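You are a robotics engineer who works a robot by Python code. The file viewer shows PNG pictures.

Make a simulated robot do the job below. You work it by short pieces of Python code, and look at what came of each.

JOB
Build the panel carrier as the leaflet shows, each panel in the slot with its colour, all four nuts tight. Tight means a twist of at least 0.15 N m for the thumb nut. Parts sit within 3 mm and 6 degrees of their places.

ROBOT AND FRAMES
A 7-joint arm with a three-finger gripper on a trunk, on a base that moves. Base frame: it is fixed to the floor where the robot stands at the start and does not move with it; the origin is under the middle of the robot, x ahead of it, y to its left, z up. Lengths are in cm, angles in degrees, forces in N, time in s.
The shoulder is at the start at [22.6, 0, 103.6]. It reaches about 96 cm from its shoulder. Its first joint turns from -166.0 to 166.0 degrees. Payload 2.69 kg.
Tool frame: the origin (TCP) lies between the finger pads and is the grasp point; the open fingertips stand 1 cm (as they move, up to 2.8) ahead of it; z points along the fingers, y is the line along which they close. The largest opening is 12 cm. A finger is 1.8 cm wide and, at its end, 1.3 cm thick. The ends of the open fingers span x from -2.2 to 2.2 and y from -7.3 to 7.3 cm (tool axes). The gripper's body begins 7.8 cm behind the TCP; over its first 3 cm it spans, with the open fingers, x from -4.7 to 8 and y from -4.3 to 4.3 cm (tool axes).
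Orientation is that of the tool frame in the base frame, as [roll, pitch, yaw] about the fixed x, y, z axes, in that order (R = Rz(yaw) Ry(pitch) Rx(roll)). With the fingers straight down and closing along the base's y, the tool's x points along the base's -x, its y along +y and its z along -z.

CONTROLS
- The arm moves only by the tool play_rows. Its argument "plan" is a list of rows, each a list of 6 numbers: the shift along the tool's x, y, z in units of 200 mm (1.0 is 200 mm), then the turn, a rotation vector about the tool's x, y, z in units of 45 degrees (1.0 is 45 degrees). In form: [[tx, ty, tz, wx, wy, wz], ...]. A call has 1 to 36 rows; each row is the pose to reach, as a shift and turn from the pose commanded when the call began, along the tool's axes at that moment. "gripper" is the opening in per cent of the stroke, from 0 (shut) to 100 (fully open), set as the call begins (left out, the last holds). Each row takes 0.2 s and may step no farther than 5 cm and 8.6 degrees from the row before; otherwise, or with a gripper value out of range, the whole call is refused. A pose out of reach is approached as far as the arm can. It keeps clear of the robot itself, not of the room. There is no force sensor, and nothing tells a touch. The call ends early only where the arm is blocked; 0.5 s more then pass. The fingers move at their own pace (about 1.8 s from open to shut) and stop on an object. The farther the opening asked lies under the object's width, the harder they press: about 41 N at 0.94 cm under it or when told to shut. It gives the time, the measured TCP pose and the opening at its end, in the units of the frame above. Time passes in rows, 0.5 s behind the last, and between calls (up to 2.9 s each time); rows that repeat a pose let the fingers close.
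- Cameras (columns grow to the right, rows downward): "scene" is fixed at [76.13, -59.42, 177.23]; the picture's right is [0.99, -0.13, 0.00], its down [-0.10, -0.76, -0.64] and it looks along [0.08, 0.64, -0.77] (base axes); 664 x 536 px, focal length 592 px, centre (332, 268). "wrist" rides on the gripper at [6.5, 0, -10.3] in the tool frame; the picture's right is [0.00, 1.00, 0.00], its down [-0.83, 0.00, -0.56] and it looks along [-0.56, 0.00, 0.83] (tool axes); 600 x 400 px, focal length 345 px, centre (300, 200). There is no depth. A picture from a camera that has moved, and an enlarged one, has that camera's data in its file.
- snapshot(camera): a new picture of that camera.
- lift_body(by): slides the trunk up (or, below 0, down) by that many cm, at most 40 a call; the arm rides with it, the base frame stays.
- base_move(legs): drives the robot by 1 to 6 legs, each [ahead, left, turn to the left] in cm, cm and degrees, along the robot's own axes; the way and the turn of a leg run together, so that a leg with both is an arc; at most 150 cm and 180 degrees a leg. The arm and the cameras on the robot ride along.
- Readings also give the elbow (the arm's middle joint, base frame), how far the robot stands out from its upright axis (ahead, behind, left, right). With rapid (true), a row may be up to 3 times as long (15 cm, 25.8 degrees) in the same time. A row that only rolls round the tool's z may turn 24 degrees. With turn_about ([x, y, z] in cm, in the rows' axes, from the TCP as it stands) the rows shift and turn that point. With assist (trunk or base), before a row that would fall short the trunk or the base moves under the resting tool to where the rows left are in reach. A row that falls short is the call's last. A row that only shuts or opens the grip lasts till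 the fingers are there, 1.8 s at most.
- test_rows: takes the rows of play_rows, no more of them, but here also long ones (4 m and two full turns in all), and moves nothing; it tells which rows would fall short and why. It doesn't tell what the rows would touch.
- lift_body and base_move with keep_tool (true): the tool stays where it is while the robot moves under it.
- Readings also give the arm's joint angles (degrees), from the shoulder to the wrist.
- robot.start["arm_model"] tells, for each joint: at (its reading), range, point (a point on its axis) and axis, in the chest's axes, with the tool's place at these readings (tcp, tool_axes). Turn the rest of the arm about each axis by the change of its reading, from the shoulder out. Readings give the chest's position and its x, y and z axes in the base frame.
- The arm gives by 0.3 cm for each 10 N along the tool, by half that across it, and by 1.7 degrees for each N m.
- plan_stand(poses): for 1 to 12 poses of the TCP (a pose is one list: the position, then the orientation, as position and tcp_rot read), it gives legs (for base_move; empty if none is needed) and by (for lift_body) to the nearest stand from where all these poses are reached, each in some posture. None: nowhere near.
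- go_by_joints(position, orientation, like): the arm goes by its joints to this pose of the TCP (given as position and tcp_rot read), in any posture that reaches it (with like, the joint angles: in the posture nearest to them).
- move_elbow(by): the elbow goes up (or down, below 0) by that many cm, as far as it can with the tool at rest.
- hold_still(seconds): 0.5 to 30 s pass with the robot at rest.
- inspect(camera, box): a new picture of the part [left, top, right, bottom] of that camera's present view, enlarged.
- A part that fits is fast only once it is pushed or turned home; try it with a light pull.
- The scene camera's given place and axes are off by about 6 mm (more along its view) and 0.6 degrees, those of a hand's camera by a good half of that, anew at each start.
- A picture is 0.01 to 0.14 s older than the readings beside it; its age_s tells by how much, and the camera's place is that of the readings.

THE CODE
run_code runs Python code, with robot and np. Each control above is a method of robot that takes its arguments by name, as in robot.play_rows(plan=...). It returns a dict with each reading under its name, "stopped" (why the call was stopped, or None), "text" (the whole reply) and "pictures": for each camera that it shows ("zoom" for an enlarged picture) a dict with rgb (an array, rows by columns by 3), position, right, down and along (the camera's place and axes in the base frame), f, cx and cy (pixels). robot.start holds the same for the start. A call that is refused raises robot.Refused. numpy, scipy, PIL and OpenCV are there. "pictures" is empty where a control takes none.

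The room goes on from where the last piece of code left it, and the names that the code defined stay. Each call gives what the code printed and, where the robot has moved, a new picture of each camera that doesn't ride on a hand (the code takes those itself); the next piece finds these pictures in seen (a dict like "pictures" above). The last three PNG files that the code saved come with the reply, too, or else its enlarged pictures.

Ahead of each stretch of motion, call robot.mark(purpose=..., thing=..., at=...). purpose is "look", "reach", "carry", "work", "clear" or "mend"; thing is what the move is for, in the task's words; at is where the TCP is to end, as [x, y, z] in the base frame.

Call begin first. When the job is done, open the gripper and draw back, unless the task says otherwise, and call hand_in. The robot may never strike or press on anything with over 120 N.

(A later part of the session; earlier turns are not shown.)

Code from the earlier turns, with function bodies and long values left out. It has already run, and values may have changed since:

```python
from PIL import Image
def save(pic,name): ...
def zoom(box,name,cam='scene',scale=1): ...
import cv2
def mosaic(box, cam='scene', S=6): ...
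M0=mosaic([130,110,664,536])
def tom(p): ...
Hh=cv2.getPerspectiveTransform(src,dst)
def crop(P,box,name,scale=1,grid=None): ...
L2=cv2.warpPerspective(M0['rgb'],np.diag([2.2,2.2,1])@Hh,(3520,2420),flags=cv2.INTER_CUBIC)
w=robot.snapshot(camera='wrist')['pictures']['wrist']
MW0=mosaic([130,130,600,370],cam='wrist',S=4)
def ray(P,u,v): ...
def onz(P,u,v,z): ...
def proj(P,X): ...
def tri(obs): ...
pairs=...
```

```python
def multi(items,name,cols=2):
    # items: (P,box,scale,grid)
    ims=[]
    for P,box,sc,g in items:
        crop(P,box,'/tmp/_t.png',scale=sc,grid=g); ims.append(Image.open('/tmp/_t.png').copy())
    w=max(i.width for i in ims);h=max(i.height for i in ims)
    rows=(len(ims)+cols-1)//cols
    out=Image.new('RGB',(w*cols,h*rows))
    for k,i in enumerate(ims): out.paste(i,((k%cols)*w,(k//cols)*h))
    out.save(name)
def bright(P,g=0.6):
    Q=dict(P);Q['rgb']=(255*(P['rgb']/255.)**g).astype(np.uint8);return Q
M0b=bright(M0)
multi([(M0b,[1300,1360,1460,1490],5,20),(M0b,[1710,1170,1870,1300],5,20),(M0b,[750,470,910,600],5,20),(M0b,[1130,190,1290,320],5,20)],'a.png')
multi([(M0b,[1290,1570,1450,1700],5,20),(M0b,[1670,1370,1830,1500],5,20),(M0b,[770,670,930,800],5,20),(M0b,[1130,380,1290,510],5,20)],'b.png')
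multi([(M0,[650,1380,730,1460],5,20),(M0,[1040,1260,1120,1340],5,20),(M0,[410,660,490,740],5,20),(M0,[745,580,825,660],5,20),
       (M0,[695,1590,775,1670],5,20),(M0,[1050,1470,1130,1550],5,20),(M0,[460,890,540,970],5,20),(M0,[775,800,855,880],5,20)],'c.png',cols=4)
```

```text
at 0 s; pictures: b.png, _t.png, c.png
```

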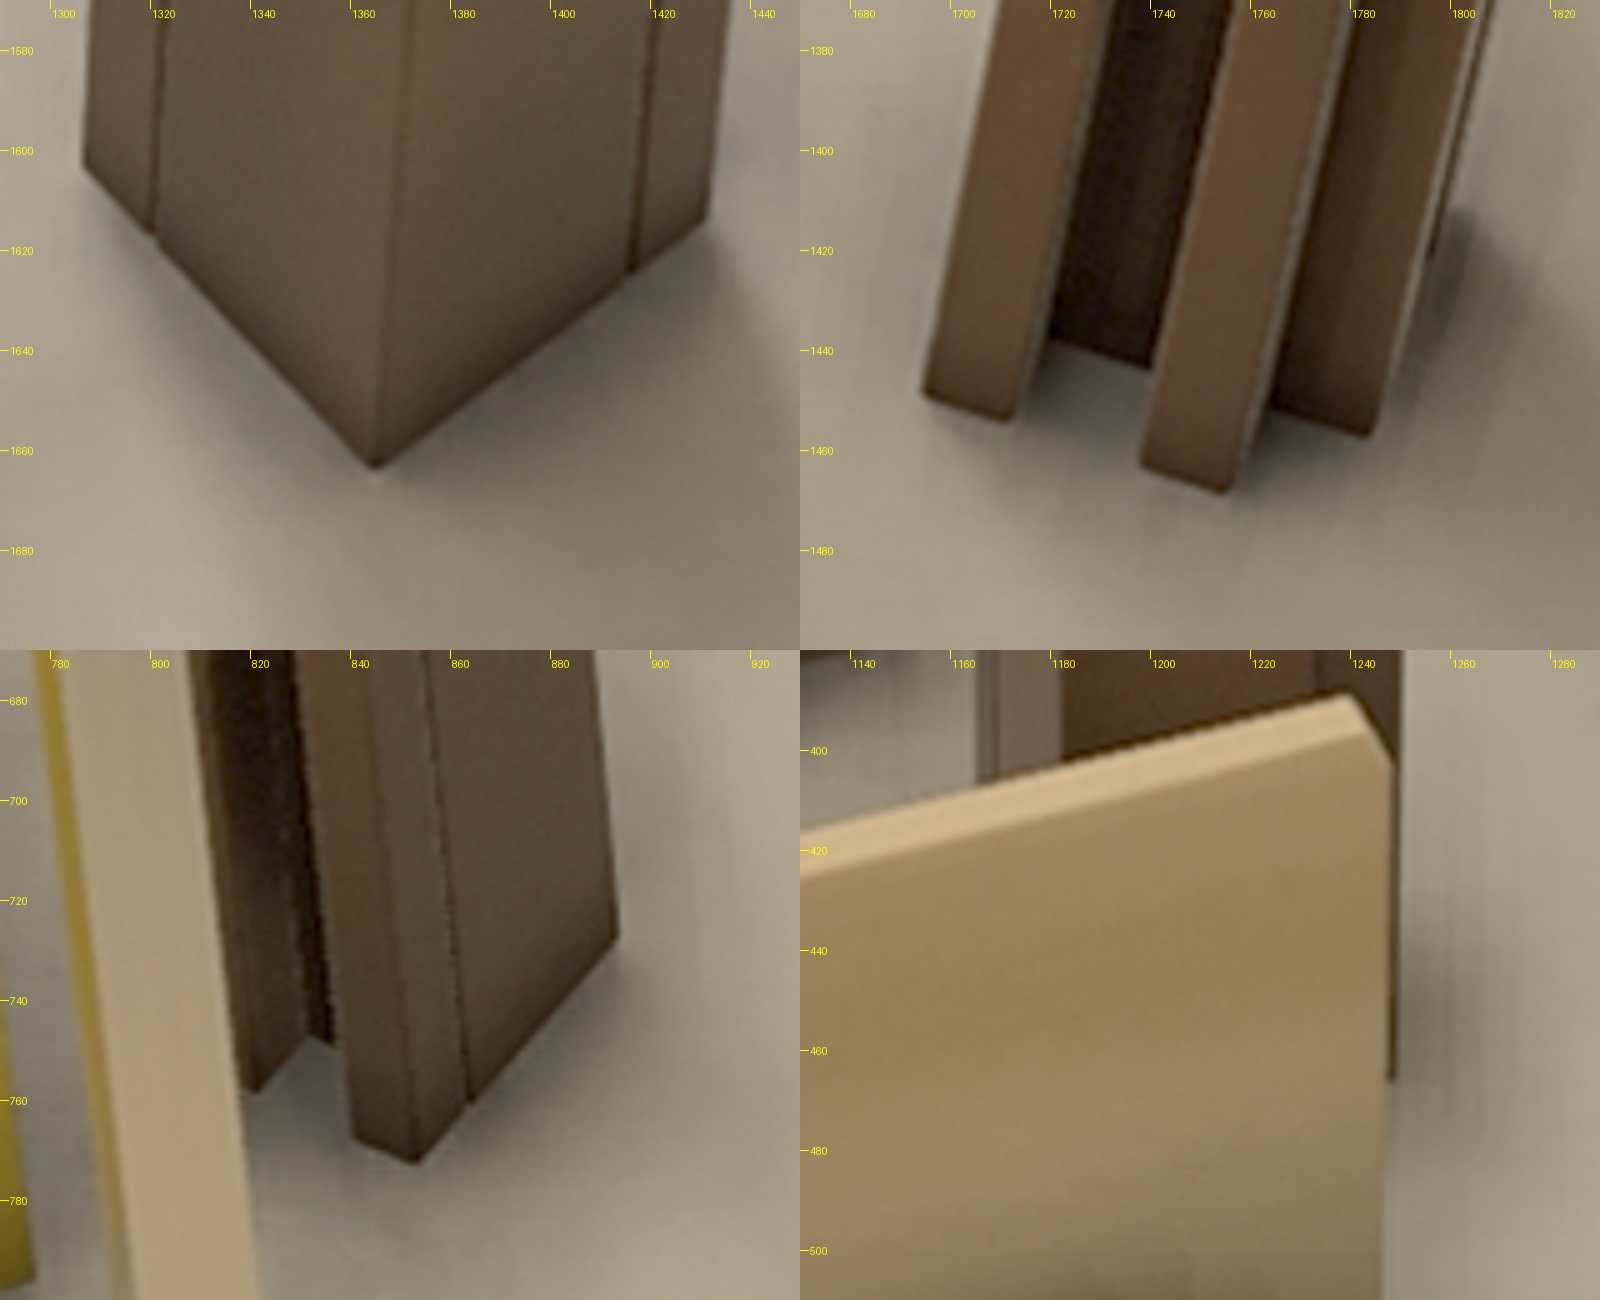

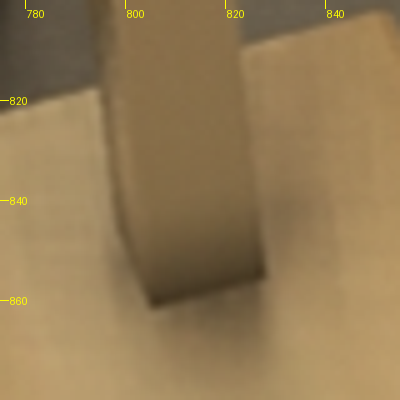

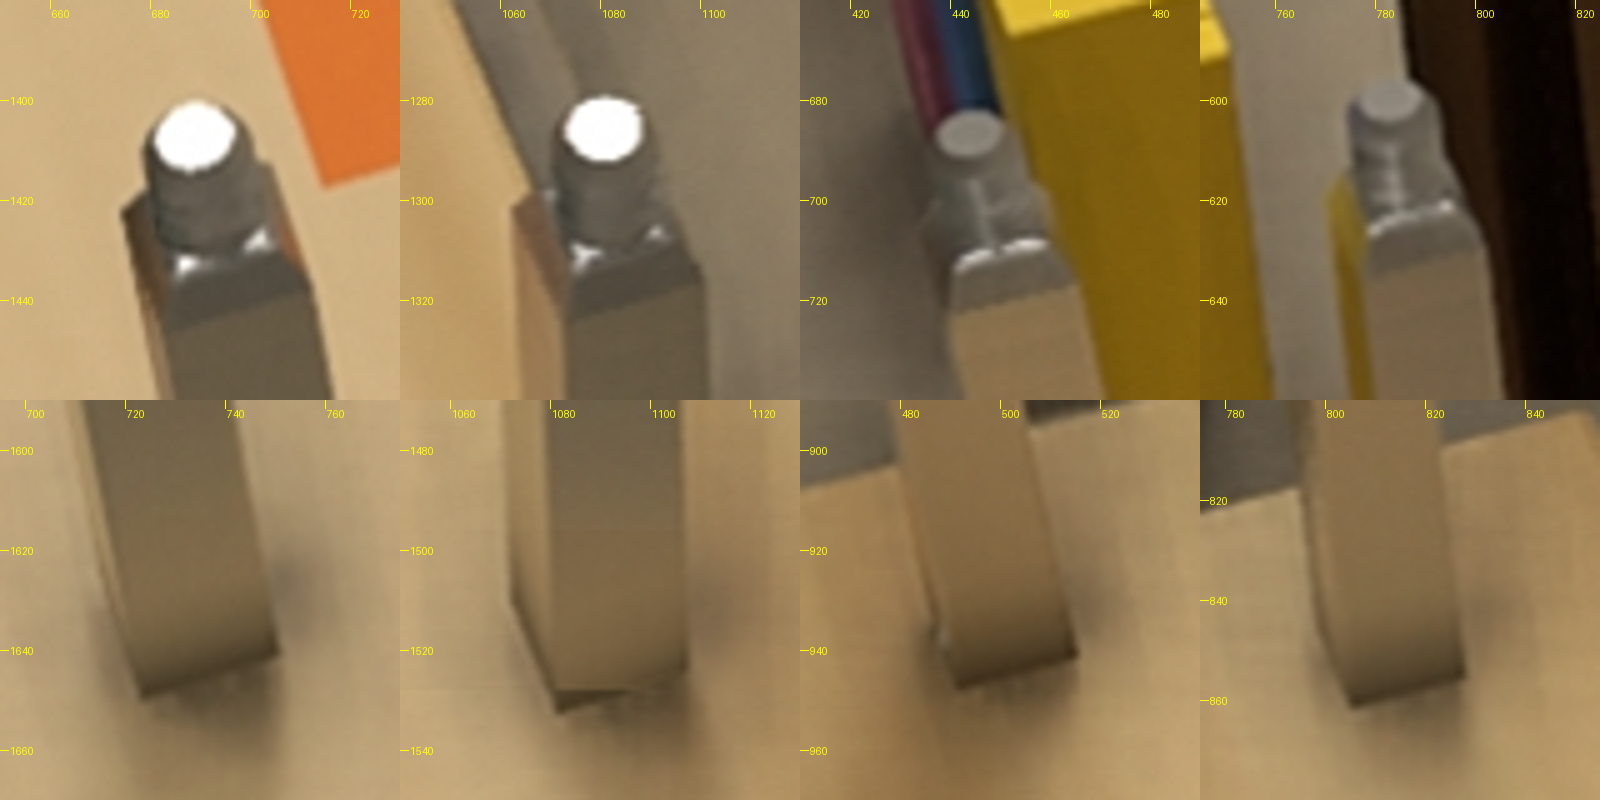

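```python
from PIL import ImageDraw
def cropim(P,box,scale=1,grid=None,lines=None,pts=None):
    l,t,r,b=[int(v) for v in box]
    im=Image.fromarray(P['rgb']).crop((l,t,r,b))
    if scale!=1: im=im.resize((int(im.width*scale),int(im.height*scale)),Image.BICUBIC)
    d=ImageDraw.Draw(im)
    if grid:
        for x in range((l//grid+1)*grid,r,grid):
            d.line([((x-l)*scale,0),((x-l)*scale,8)],fill=(255,255,0)); d.text(((x-l)*scale+2,8),str(x),fill=(255,255,0))
        for y in range((t//grid+1)*grid,b,grid):
            d.line([(0,(y-t)*scale),(8,(y-t)*scale)],fill=(255,255,0)); d.text((10,(y-t)*scale-5),str(y),fill=(255,255,0))
    if lines is not None:
        for seg in lines:
            q=proj(P,np.array(seg[:2]));q=(q-[l,t])*scale
            d.line([tuple(q[0]),tuple(q[1])],fill=seg[2] if len(seg)>2 else (0,255,255))
    if pts is not None:
        for u,v in pts:
            u=(u-l)*scale;v=(v-t)*scale
            d.ellipse([u-1.5,v-1.5,u+1.5,v+1.5],fill=(255,0,0))
    return im
def crop(P,box,name,scale=1,grid=None,lines=None,pts=None): cropim(P,box,scale,grid,lines,pts).save(name)
def tile(ims,name,cols=2):
    w=max(i.width for i in ims);h=max(i.height for i in ims)
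    rows=(len(ims)+cols-1)//cols
    out=Image.new('RGB',(w*cols,h*rows))
    for k,i in enumerate(ims): out.paste(i,((k%cols)*w,(k//cols)*h))
    out.save(name)
def multi(items,name,cols=2): tile([cropim(*it) for it in items],name,cols)
multi([(M0b,[1300,1360,1460,1490],5,20),(M0b,[1710,1170,1870,1300],5,20),(M0b,[750,470,910,600],5,20),(M0b,[1130,190,1290,320],5,20)],'a.png')
multi([(M0,[1320,1180,1520,1420],4,20),(M0,[1570,1090,1770,1330],4,20)],'b.png')
multi([(M0,[1100,650,1300,890],4,20),(M0,[1340,590,1540,830],4,20)],'c.png')
```

```text
at 0 s; pictures: a.png, b.png, c.png
```

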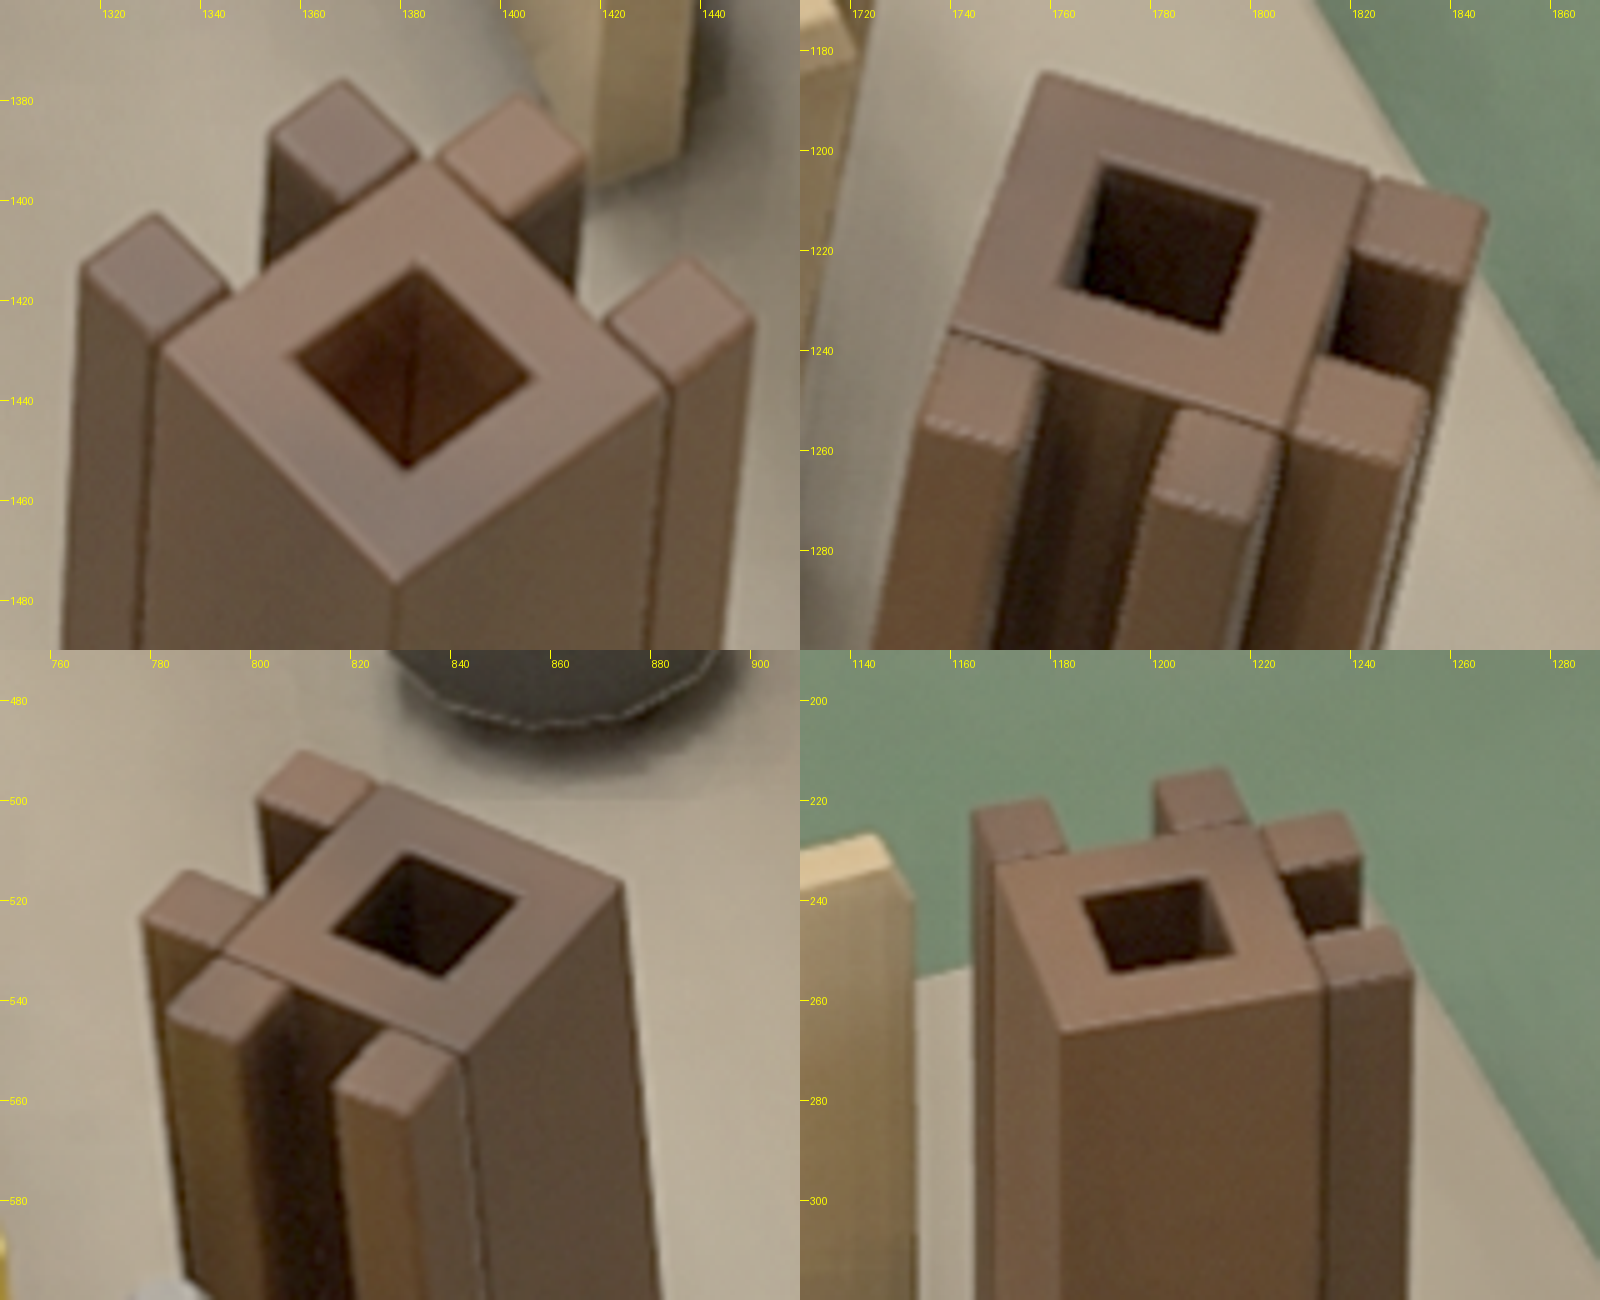

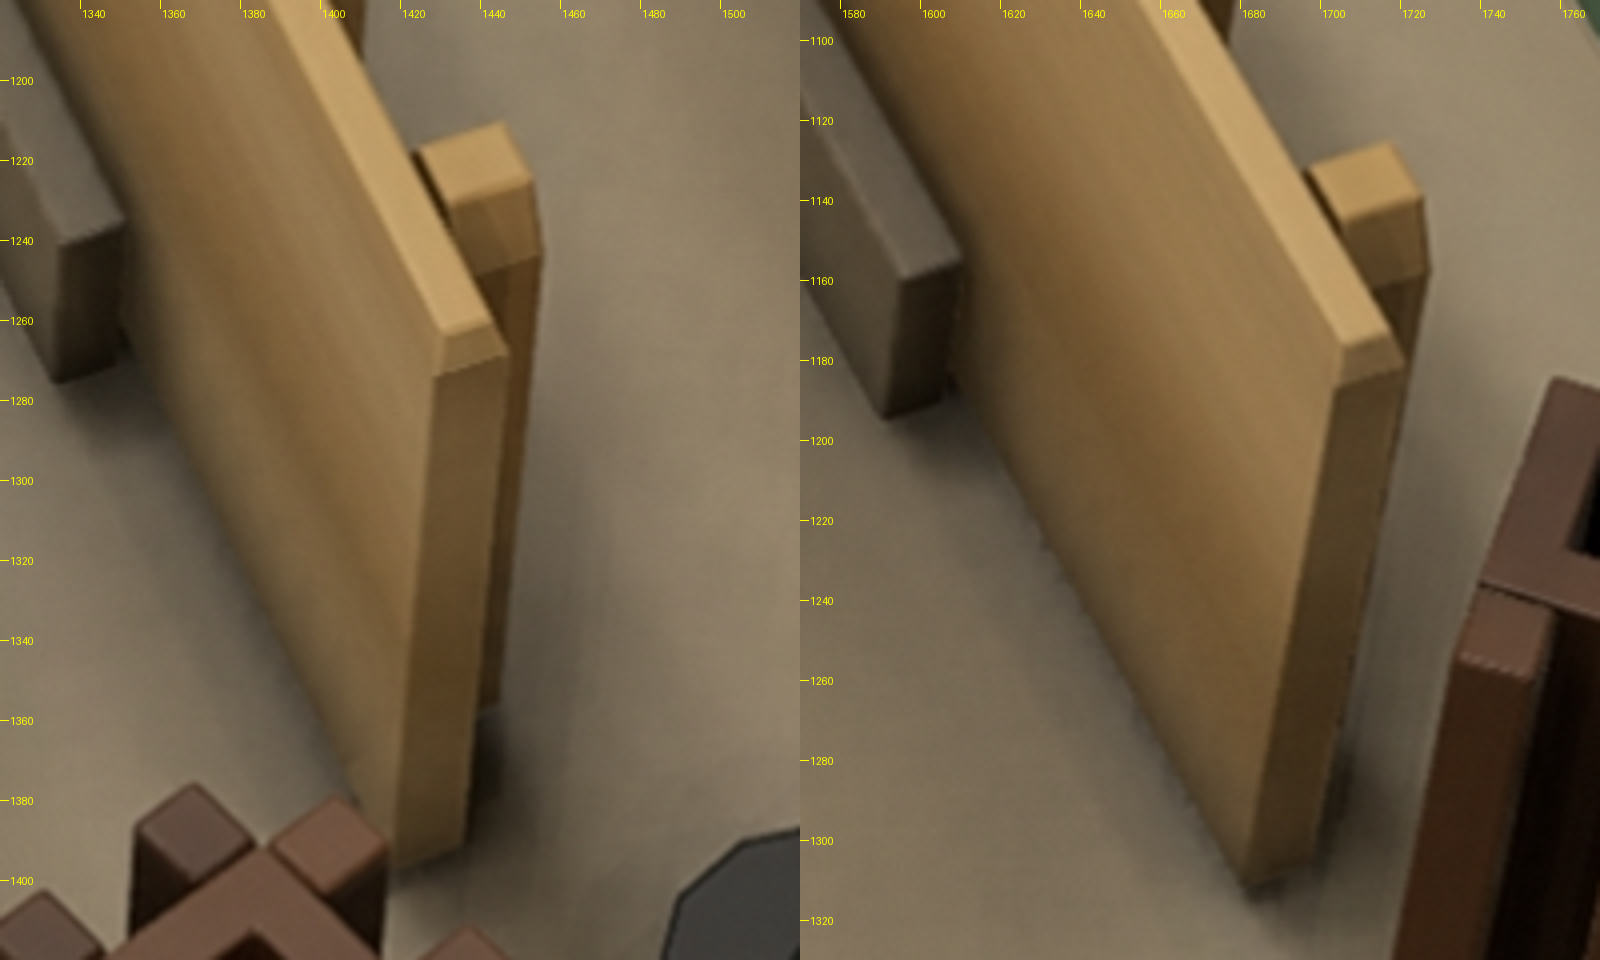

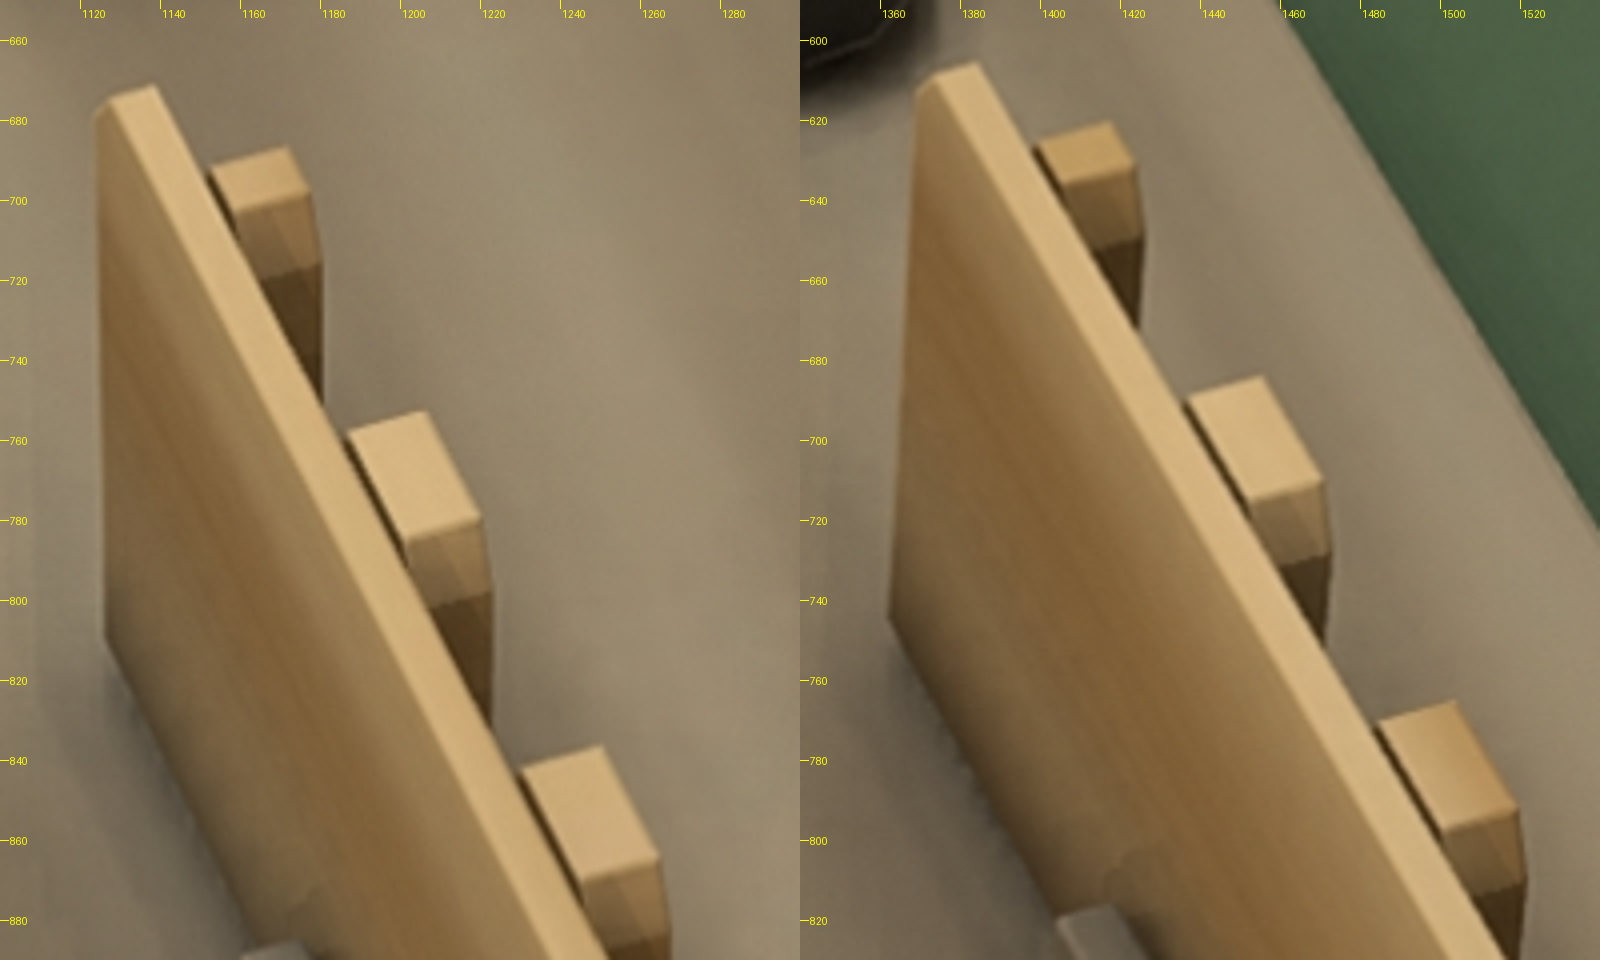

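```python
def height(P,uvb,uvt,z0):
    B=onz(P,*uvb,z0); o,d=ray(P,*uvt)
    t=np.dot(B[:2]-o[:2],d[:2])/np.dot(d[:2],d[:2]); T=o+t*d
    return B,T,T[2]-z0
zm=83.8
print('postA',height(M0,(1365,1664),(1379,1476.5),zm))
print('postC',height(M0,(893.5,727),(874.5,516.5),zm))
print('postB',height(M0,(1694.5,1449),(1734,1255),zm))
print('comb1',height(M0,(1126,809),(1123.5,679),zm),height(M0,(1419,1397),(1428.5,1274),zm))
print('comb2',height(M0,(1362,744),(1369,613),zm),height(M0,(1683,1311),(1703.5,1186.5),zm))
print('endwall',height(M0,(1024,594),(1014,353),zm),height(M0,(1246,539),(1248,403),zm))
print('yellow',height(M0,(777,795),(751,589),zm))
print('base',height(M0,(638,1743),(633,1723),zm),height(M0,(1172,1567),(1172,1546),zm))
print('lid',height(M0,(1036,2454),(1034,2444),zm))
zb=85.28
print('rod',height(M0,(723,1650),(684,1446),zb),height(M0,(1081,1533),(1073,1324),zb),height(M0,(805.5,862),(778,636),zb),height(M0,(491.5,948),(440,724),zb))
for nm,pts,z in [('A',[(1386,1392),(1433,1438.5),(1379,1476.5),(1332,1429.5),(1383,1412),(1407,1435),(1381,1454),(1358,1431),(1450.5,1424),(1437.5,1411),(1421,1424),(1417,1390.5)],zm+9.4)]:
    X=np.array([onz(M0,*p,z) for p in pts]);print(X)
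    print([np.linalg.norm(X[i]-X[j]) for i,j in[(0,1),(1,2),(2,3),(3,0),(4,5),(5,6),(6,7),(7,4),(1,8),(8,9),(9,11)]])
X=np.array([onz(M0,*p,zb) for p in [(723,1650),(751,1641),(1081,1533),(1107.5,1524),(491.5,948),(515.5,941.5),(805.5,862),(828,855.5),(633,1723),(1172,1546),(389,927),(852,802)]]);print(X)
print([np.linalg.norm(X[i]-X[j]) for i,j in[(0,1),(2,3),(4,5),(6,7),(0,2),(4,6),(0,4),(2,6),(8,9),(10,11),(8,10),(9,11)]])
```

```text
postA (array([86.986, -9.443, 83.8  ]), array([87.021, -9.45 , 94.221]), np.float64(10.420768378944018))
postC (array([75.835, 30.181, 83.8  ]), array([75.9  , 30.182, 94.158]), np.float64(10.357864635196776))
postB (array([98.153, -3.424, 83.8  ]), array([98.197, -3.442, 94.149]), np.float64(10.3493927875395))
comb1 (array([83.752, 25.137, 83.8  ]), array([83.788, 25.134, 90.386]), np.float64(6.585782551317095)) (array([90.066, -0.502, 83.8  ]), array([90.049, -0.498, 90.469]), np.float64(6.668747325694611))
comb2 (array([92.549, 27.215, 83.8  ]), array([92.577, 27.21 , 90.412]), np.float64(6.612331669956703)) (array([98.873,  1.62 , 83.8  ]), array([98.82 ,  1.64 , 90.442]), np.float64(6.641898760150724))
endwall (array([81.156, 36.429, 83.8  ]), array([81.281, 36.422, 95.506]), np.float64(11.705527974736043)) (array([89.803, 38.338, 83.8  ]), array([89.826, 38.335, 90.6  ]), np.float64(6.80040493520373))
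yellow (array([71.488, 27.367, 83.8  ]), array([71.573, 27.372, 93.977]), np.float64(10.17685007122715))
base (array([65.742, -9.326, 83.8  ]), array([65.749, -9.325, 85.012]), np.float64(1.2115756478124666)) (array([81.746, -5.509, 83.8  ]), array([81.756, -5.51 , 85.024]), np.float64(1.224207195505457))
lid (array([ 75.301, -30.486,  83.8  ]), array([ 75.281, -30.487,  84.601]), np.float64(0.8013822120617675))
rod (array([68.418, -7.45 , 85.28 ]), array([68.539, -7.433, 96.275]), np.float64(10.994586373513428)) (array([79.112, -4.882, 85.28 ]), array([79.205, -4.887, 96.32 ]), np.float64(11.039851310638966)) (array([72.389, 22.732, 85.28 ]), array([72.467, 22.735, 96.248]), np.float64(10.967513742087363)) (array([61.656, 20.185, 85.28 ]), array([61.734, 20.199, 96.21 ]), np.float64(10.93020673644159))
[[87.775 -6.151 93.2  ]
 [88.828 -7.817 93.2  ]
 [87.155 -8.836 93.2  ]
 [86.097 -7.177 93.2  ]
 [87.589 -6.79  93.2  ]
 [88.132 -7.615 93.2  ]
 [87.322 -8.131 93.2  ]
 [86.805 -7.316 93.2  ]
 [89.388 -7.413 93.2  ]
 [89.1   -6.948 93.2  ]
 [88.575 -7.31  93.2  ]
 [88.643 -6.211 93.2  ]]
[np.float64(1.9705615162469745), np.float64(1.9586179312578502), np.float64(1.9673289085926973), np.float64(1.9672769882164705), np.float64(0.9866913953945398), np.float64(0.9606170961509319), np.float64(0.9648947176685456), np.float64(0.9441635836726436), np.float64(0.6903693793439024), np.float64(0.5463449776438647), np.float64(0.8677182064392547)]
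[[68.418 -7.45  85.28 ]
 [69.236 -7.259 85.28 ]
 [79.112 -4.882 85.28 ]
 [79.925 -4.675 85.28 ]
 [61.656 20.185 85.28 ]
 [62.461 20.373 85.28 ]
 [72.389 22.732 85.28 ]
 [73.176 22.934 85.28 ]
 [65.779 -9.47  85.28 ]
 [81.741 -5.659 85.28 ]
 [58.198 21.561 85.28 ]
 [74.151 25.33  85.28 ]]
[np.float64(0.8399860985593888), np.float64(0.839328376733291), np.float64(0.8265235062815807), np.float64(0.812613578411539), np.float64(10.997811660364325), np.float64(11.030837026843917), np.float64(28.45102139233141), np.float64(28.420379938085926), np.float64(16.409894641992864), np.float64(16.39191952490553), np.float64(31.94447747446599), np.float64(31.905648246049378)]
at 0 s; pictures: none, as the robot has not moved
```

```python
zm=84.06
th=np.radians(13.55); C0=np.array([70.72,8.12,0])
def toB(X):
    d=np.asarray(X)-C0; return np.array([d[0]*np.cos(th)+d[1]*np.sin(th),-d[0]*np.sin(th)+d[1]*np.cos(th),d[2]])
def show(nm,pts,z):
    print(nm); 
    for p in pts: print('   ',p,toB(onz(M0,*p,z)))
show('strips',[(751,1524),(735,1476),(988,1396),(1006,1443),(569,994),(581,1033),(801,930),(814,967),(598,1579),(580,1519),(652,1497),(671,1556),(429,1028),(508,1059)],zb)
show('base',[(633,1723),(1172,1546),(389,927),(852,802)],zb)
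show('comb1 top',[(1127,675),(1138,671),(1431,1263),(1442.5,1259),(1153,691.5),(1172,686.5),(1177.5,697),(1187,757.5),(1206.5,752.5),(1220.5,779),(1231,842),(1250.5,836),(1265,864),(1425,1217),(1446,1210),(1453.5,1224.5)],zm+6.95)
show('comb1 low',[(1123.5,679),(1428.5,1274),(1447,1268.5)],zm+6.65)
show('comb2 top',[(1373,609),(1384,605.5),(1705.5,1176),(1717,1172)],zm+6.95)
show('endwalls top',[(1017,445),(1239.5,388.5),(1242,396),(931,279),(1145,226.5),(1148,234)],zm+6.95)
show('yellow',[(439,628),(452,666),(736,554),(751,589)],zm+10.1)
show('blue',[(411,548),(424,584),(704,477),(718,511)],zm+10.1)
show('pink',[(385,471),(397,505),(672,403),(686,435)],zm+10.1)
show('purple',[(360,397),(372,430),(641,332),(654,363)],zm+10.1)
show('orange',[(335,326),(346,357),(611,263),(623,292)],zm+10.1)
show('green',[(312,257),(323,287),(582,196),(595,226)],zm+10.1)
show('nuts',[(320,552),(859,441),(1333,561),(1529,1423)],zm+1.5)
show('posts',[(1382,1433),(1783,1219),(834.5,523),(1201.5,245)],zm+10.35)
show('lid',[(861,1933),(1894,1572),(2146,2010),(1034,2444),(943,1968),(1868,1640),(2056,1974),(1077,2351)],zm+0.8)
show('table',[(178,490),(1248,250),(2362,2070)],zm)
show('tableedge',[(80,265),(300,1100),(540,2000)],zm-1)
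multi([(M0,[400,520,800,900],2,20),(M0,[980,360,1380,740],2,20)],'a.png')
multi([(M0b,[1470,1370,1590,1500],5,20),(M0b,[260,505,380,635],5,20),(bright(MW0),[920,770,1040,900],5,20),(MW0,[990,590,1110,720],5,20)],'b.png')
```

```text
strips
    (751, 1524) [ -3.966 -10.836  85.28 ]
    (735, 1476) [-3.958 -9.067 85.28 ]
    (988, 1396) [ 4.05  -9.067 85.28 ]
    (1006, 1443) [  4.028 -10.855  85.28 ]
    (569, 994) [-4.028 10.964 85.28 ]
    (581, 1033) [-4.066  9.194 85.28 ]
    (801, 930) [ 4.025 10.912 85.28 ]
    (814, 967) [ 3.969  9.188 85.28 ]
    (598, 1579) [ -8.689 -11.035  85.28 ]
    (580, 1519) [-8.681 -8.866 85.28 ]
    (652, 1497) [-6.48  -8.891 85.28 ]
    (671, 1556) [ -6.478 -11.047  85.28 ]
    (429, 1028) [-8.729 11.188 85.28 ]
    (508, 1059) [-6.586  8.977 85.28 ]
base
    (633, 1723) [ -8.924 -15.943  85.28 ]
    (1172, 1546) [  7.485 -15.978  85.28 ]
    (389, 927) [-9.024 16.001 85.28 ]
    (852, 802) [ 7.368 15.927 85.28 ]
comb1 top
    (1127, 675) [16.67  13.036 91.01 ]
    (1138, 671) [17.083 13.082 91.01 ]
    (1431, 1263) [ 16.825 -12.908  91.01 ]
    (1442.5, 1259) [ 17.198 -12.896  91.01 ]
    (1153, 691.5) [17.226 11.995 91.01 ]
    (1172, 686.5) [17.907 11.988 91.01 ]
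    (1177.5, 697) [17.909 11.46  91.01 ]
    (1187, 757.5) [17.233  8.737 91.01 ]
    (1206.5, 752.5) [17.918  8.72  91.01 ]
    (1220.5, 779) [17.927  7.436 91.01 ]
    (1231, 842) [17.255  4.712 91.01 ]
    (1250.5, 836) [17.942  4.732 91.01 ]
    (1265, 864) [17.943  3.433 91.01 ]
    (1425, 1217) [ 17.309 -11.31   91.01 ]
    (1446, 1210) [ 17.996 -11.296  91.01 ]
    (1453.5, 1224.5) [ 17.995 -11.863  91.01 ]
comb1 low
    (1123.5, 679) [16.589 13.178 90.71 ]
    (1428.5, 1274) [ 16.696 -13.057  90.71 ]
    (1447, 1268.5) [ 17.285 -13.069  90.71 ]
comb2 top
    (1373, 609) [25.675 13.017 91.01 ]
    (1384, 605.5) [26.095 13.04  91.01 ]
    (1705.5, 1176) [ 25.789 -12.906  91.01 ]
    (1717, 1172) [ 26.178 -12.894  91.01 ]
endwalls top
    (1017, 445) [16.896 25.297 91.01 ]
    (1239.5, 388.5) [25.477 25.313 91.01 ]
    (1242, 396) [25.415 24.897 91.01 ]
    (931, 279) [16.845 35.217 91.01 ]
    (1145, 226.5) [25.445 35.284 91.01 ]
    (1148, 234) [25.397 34.82  91.01 ]
yellow
    (439, 628) [-4.84  20.208 94.16 ]
    (452, 666) [-4.835 18.329 94.16 ]
    (736, 554) [ 5.298 20.129 94.16 ]
    (751, 589) [ 5.305 18.328 94.16 ]
blue
    (411, 548) [-4.871 24.295 94.16 ]
    (424, 584) [-4.845 22.43  94.16 ]
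    (704, 477) [ 5.313 24.196 94.16 ]
    (718, 511) [ 5.302 22.381 94.16 ]
pink
    (385, 471) [-4.872 28.381 94.16 ]
    (397, 505) [-4.855 26.55  94.16 ]
    (672, 403) [ 5.287 28.28  94.16 ]
    (686, 435) [ 5.303 26.492 94.16 ]
purple
    (360, 397) [-4.873 32.469 94.16 ]
    (372, 430) [-4.845 30.615 94.16 ]
    (641, 332) [ 5.251 32.36  94.16 ]
    (654, 363) [ 5.249 30.566 94.16 ]
orange
    (335, 326) [-4.908 36.561 94.16 ]
    (346, 357) [-4.889 34.754 94.16 ]
    (611, 263) [ 5.219 36.479 94.16 ]
    (623, 292) [ 5.212 34.736 94.16 ]
green
    (312, 257) [-4.899 40.679 94.16 ]
    (323, 287) [-4.869 38.857 94.16 ]
    (582, 196) [ 5.191 40.634 94.16 ]
    (595, 226) [ 5.204 38.754 94.16 ]
nuts
    (320, 552) [-7.492 34.726 85.56 ]
    (859, 441) [13.049 33.485 85.56 ]
    (1333, 561) [27.542 20.932 85.56 ]
    (1529, 1423) [ 19.026 -15.97   85.56 ]
posts
    (1382, 1433) [ 12.284 -19.76   94.41 ]
    (1783, 1219) [ 25.761 -17.199  94.41 ]
    (834.5, 523) [ 8.781 20.143 94.41 ]
    (1201.5, 245) [25.589 29.523 94.41 ]
lid
    (861, 1933) [ -4.681 -24.141  84.86 ]
    (1894, 1572) [ 27.24  -24.143  84.86 ]
    (2146, 2010) [ 27.281 -38.624  84.86 ]
    (1034, 2444) [ -4.628 -38.68   84.86 ]
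    (943, 1968) [ -2.883 -25.908  84.86 ]
    (1868, 1640) [ 25.47  -25.887  84.86 ]
    (2056, 1974) [ 25.507 -36.854  84.86 ]
    (1077, 2351) [ -2.861 -36.903  84.86 ]
table
    (178, 490) [-11.844  41.726  84.06 ]
    (1248, 250) [31.777 40.6   84.06 ]
    (2362, 2070) [ 32.208 -41.935  84.06 ]
tableedge
    (80, 265) [-13.201  57.941  83.06 ]
    (300, 1100) [-13.399  11.565  83.06 ]
    (540, 2000) [-13.469 -22.037  83.06 ]
at 0 s; pictures: a.png, b.png
```

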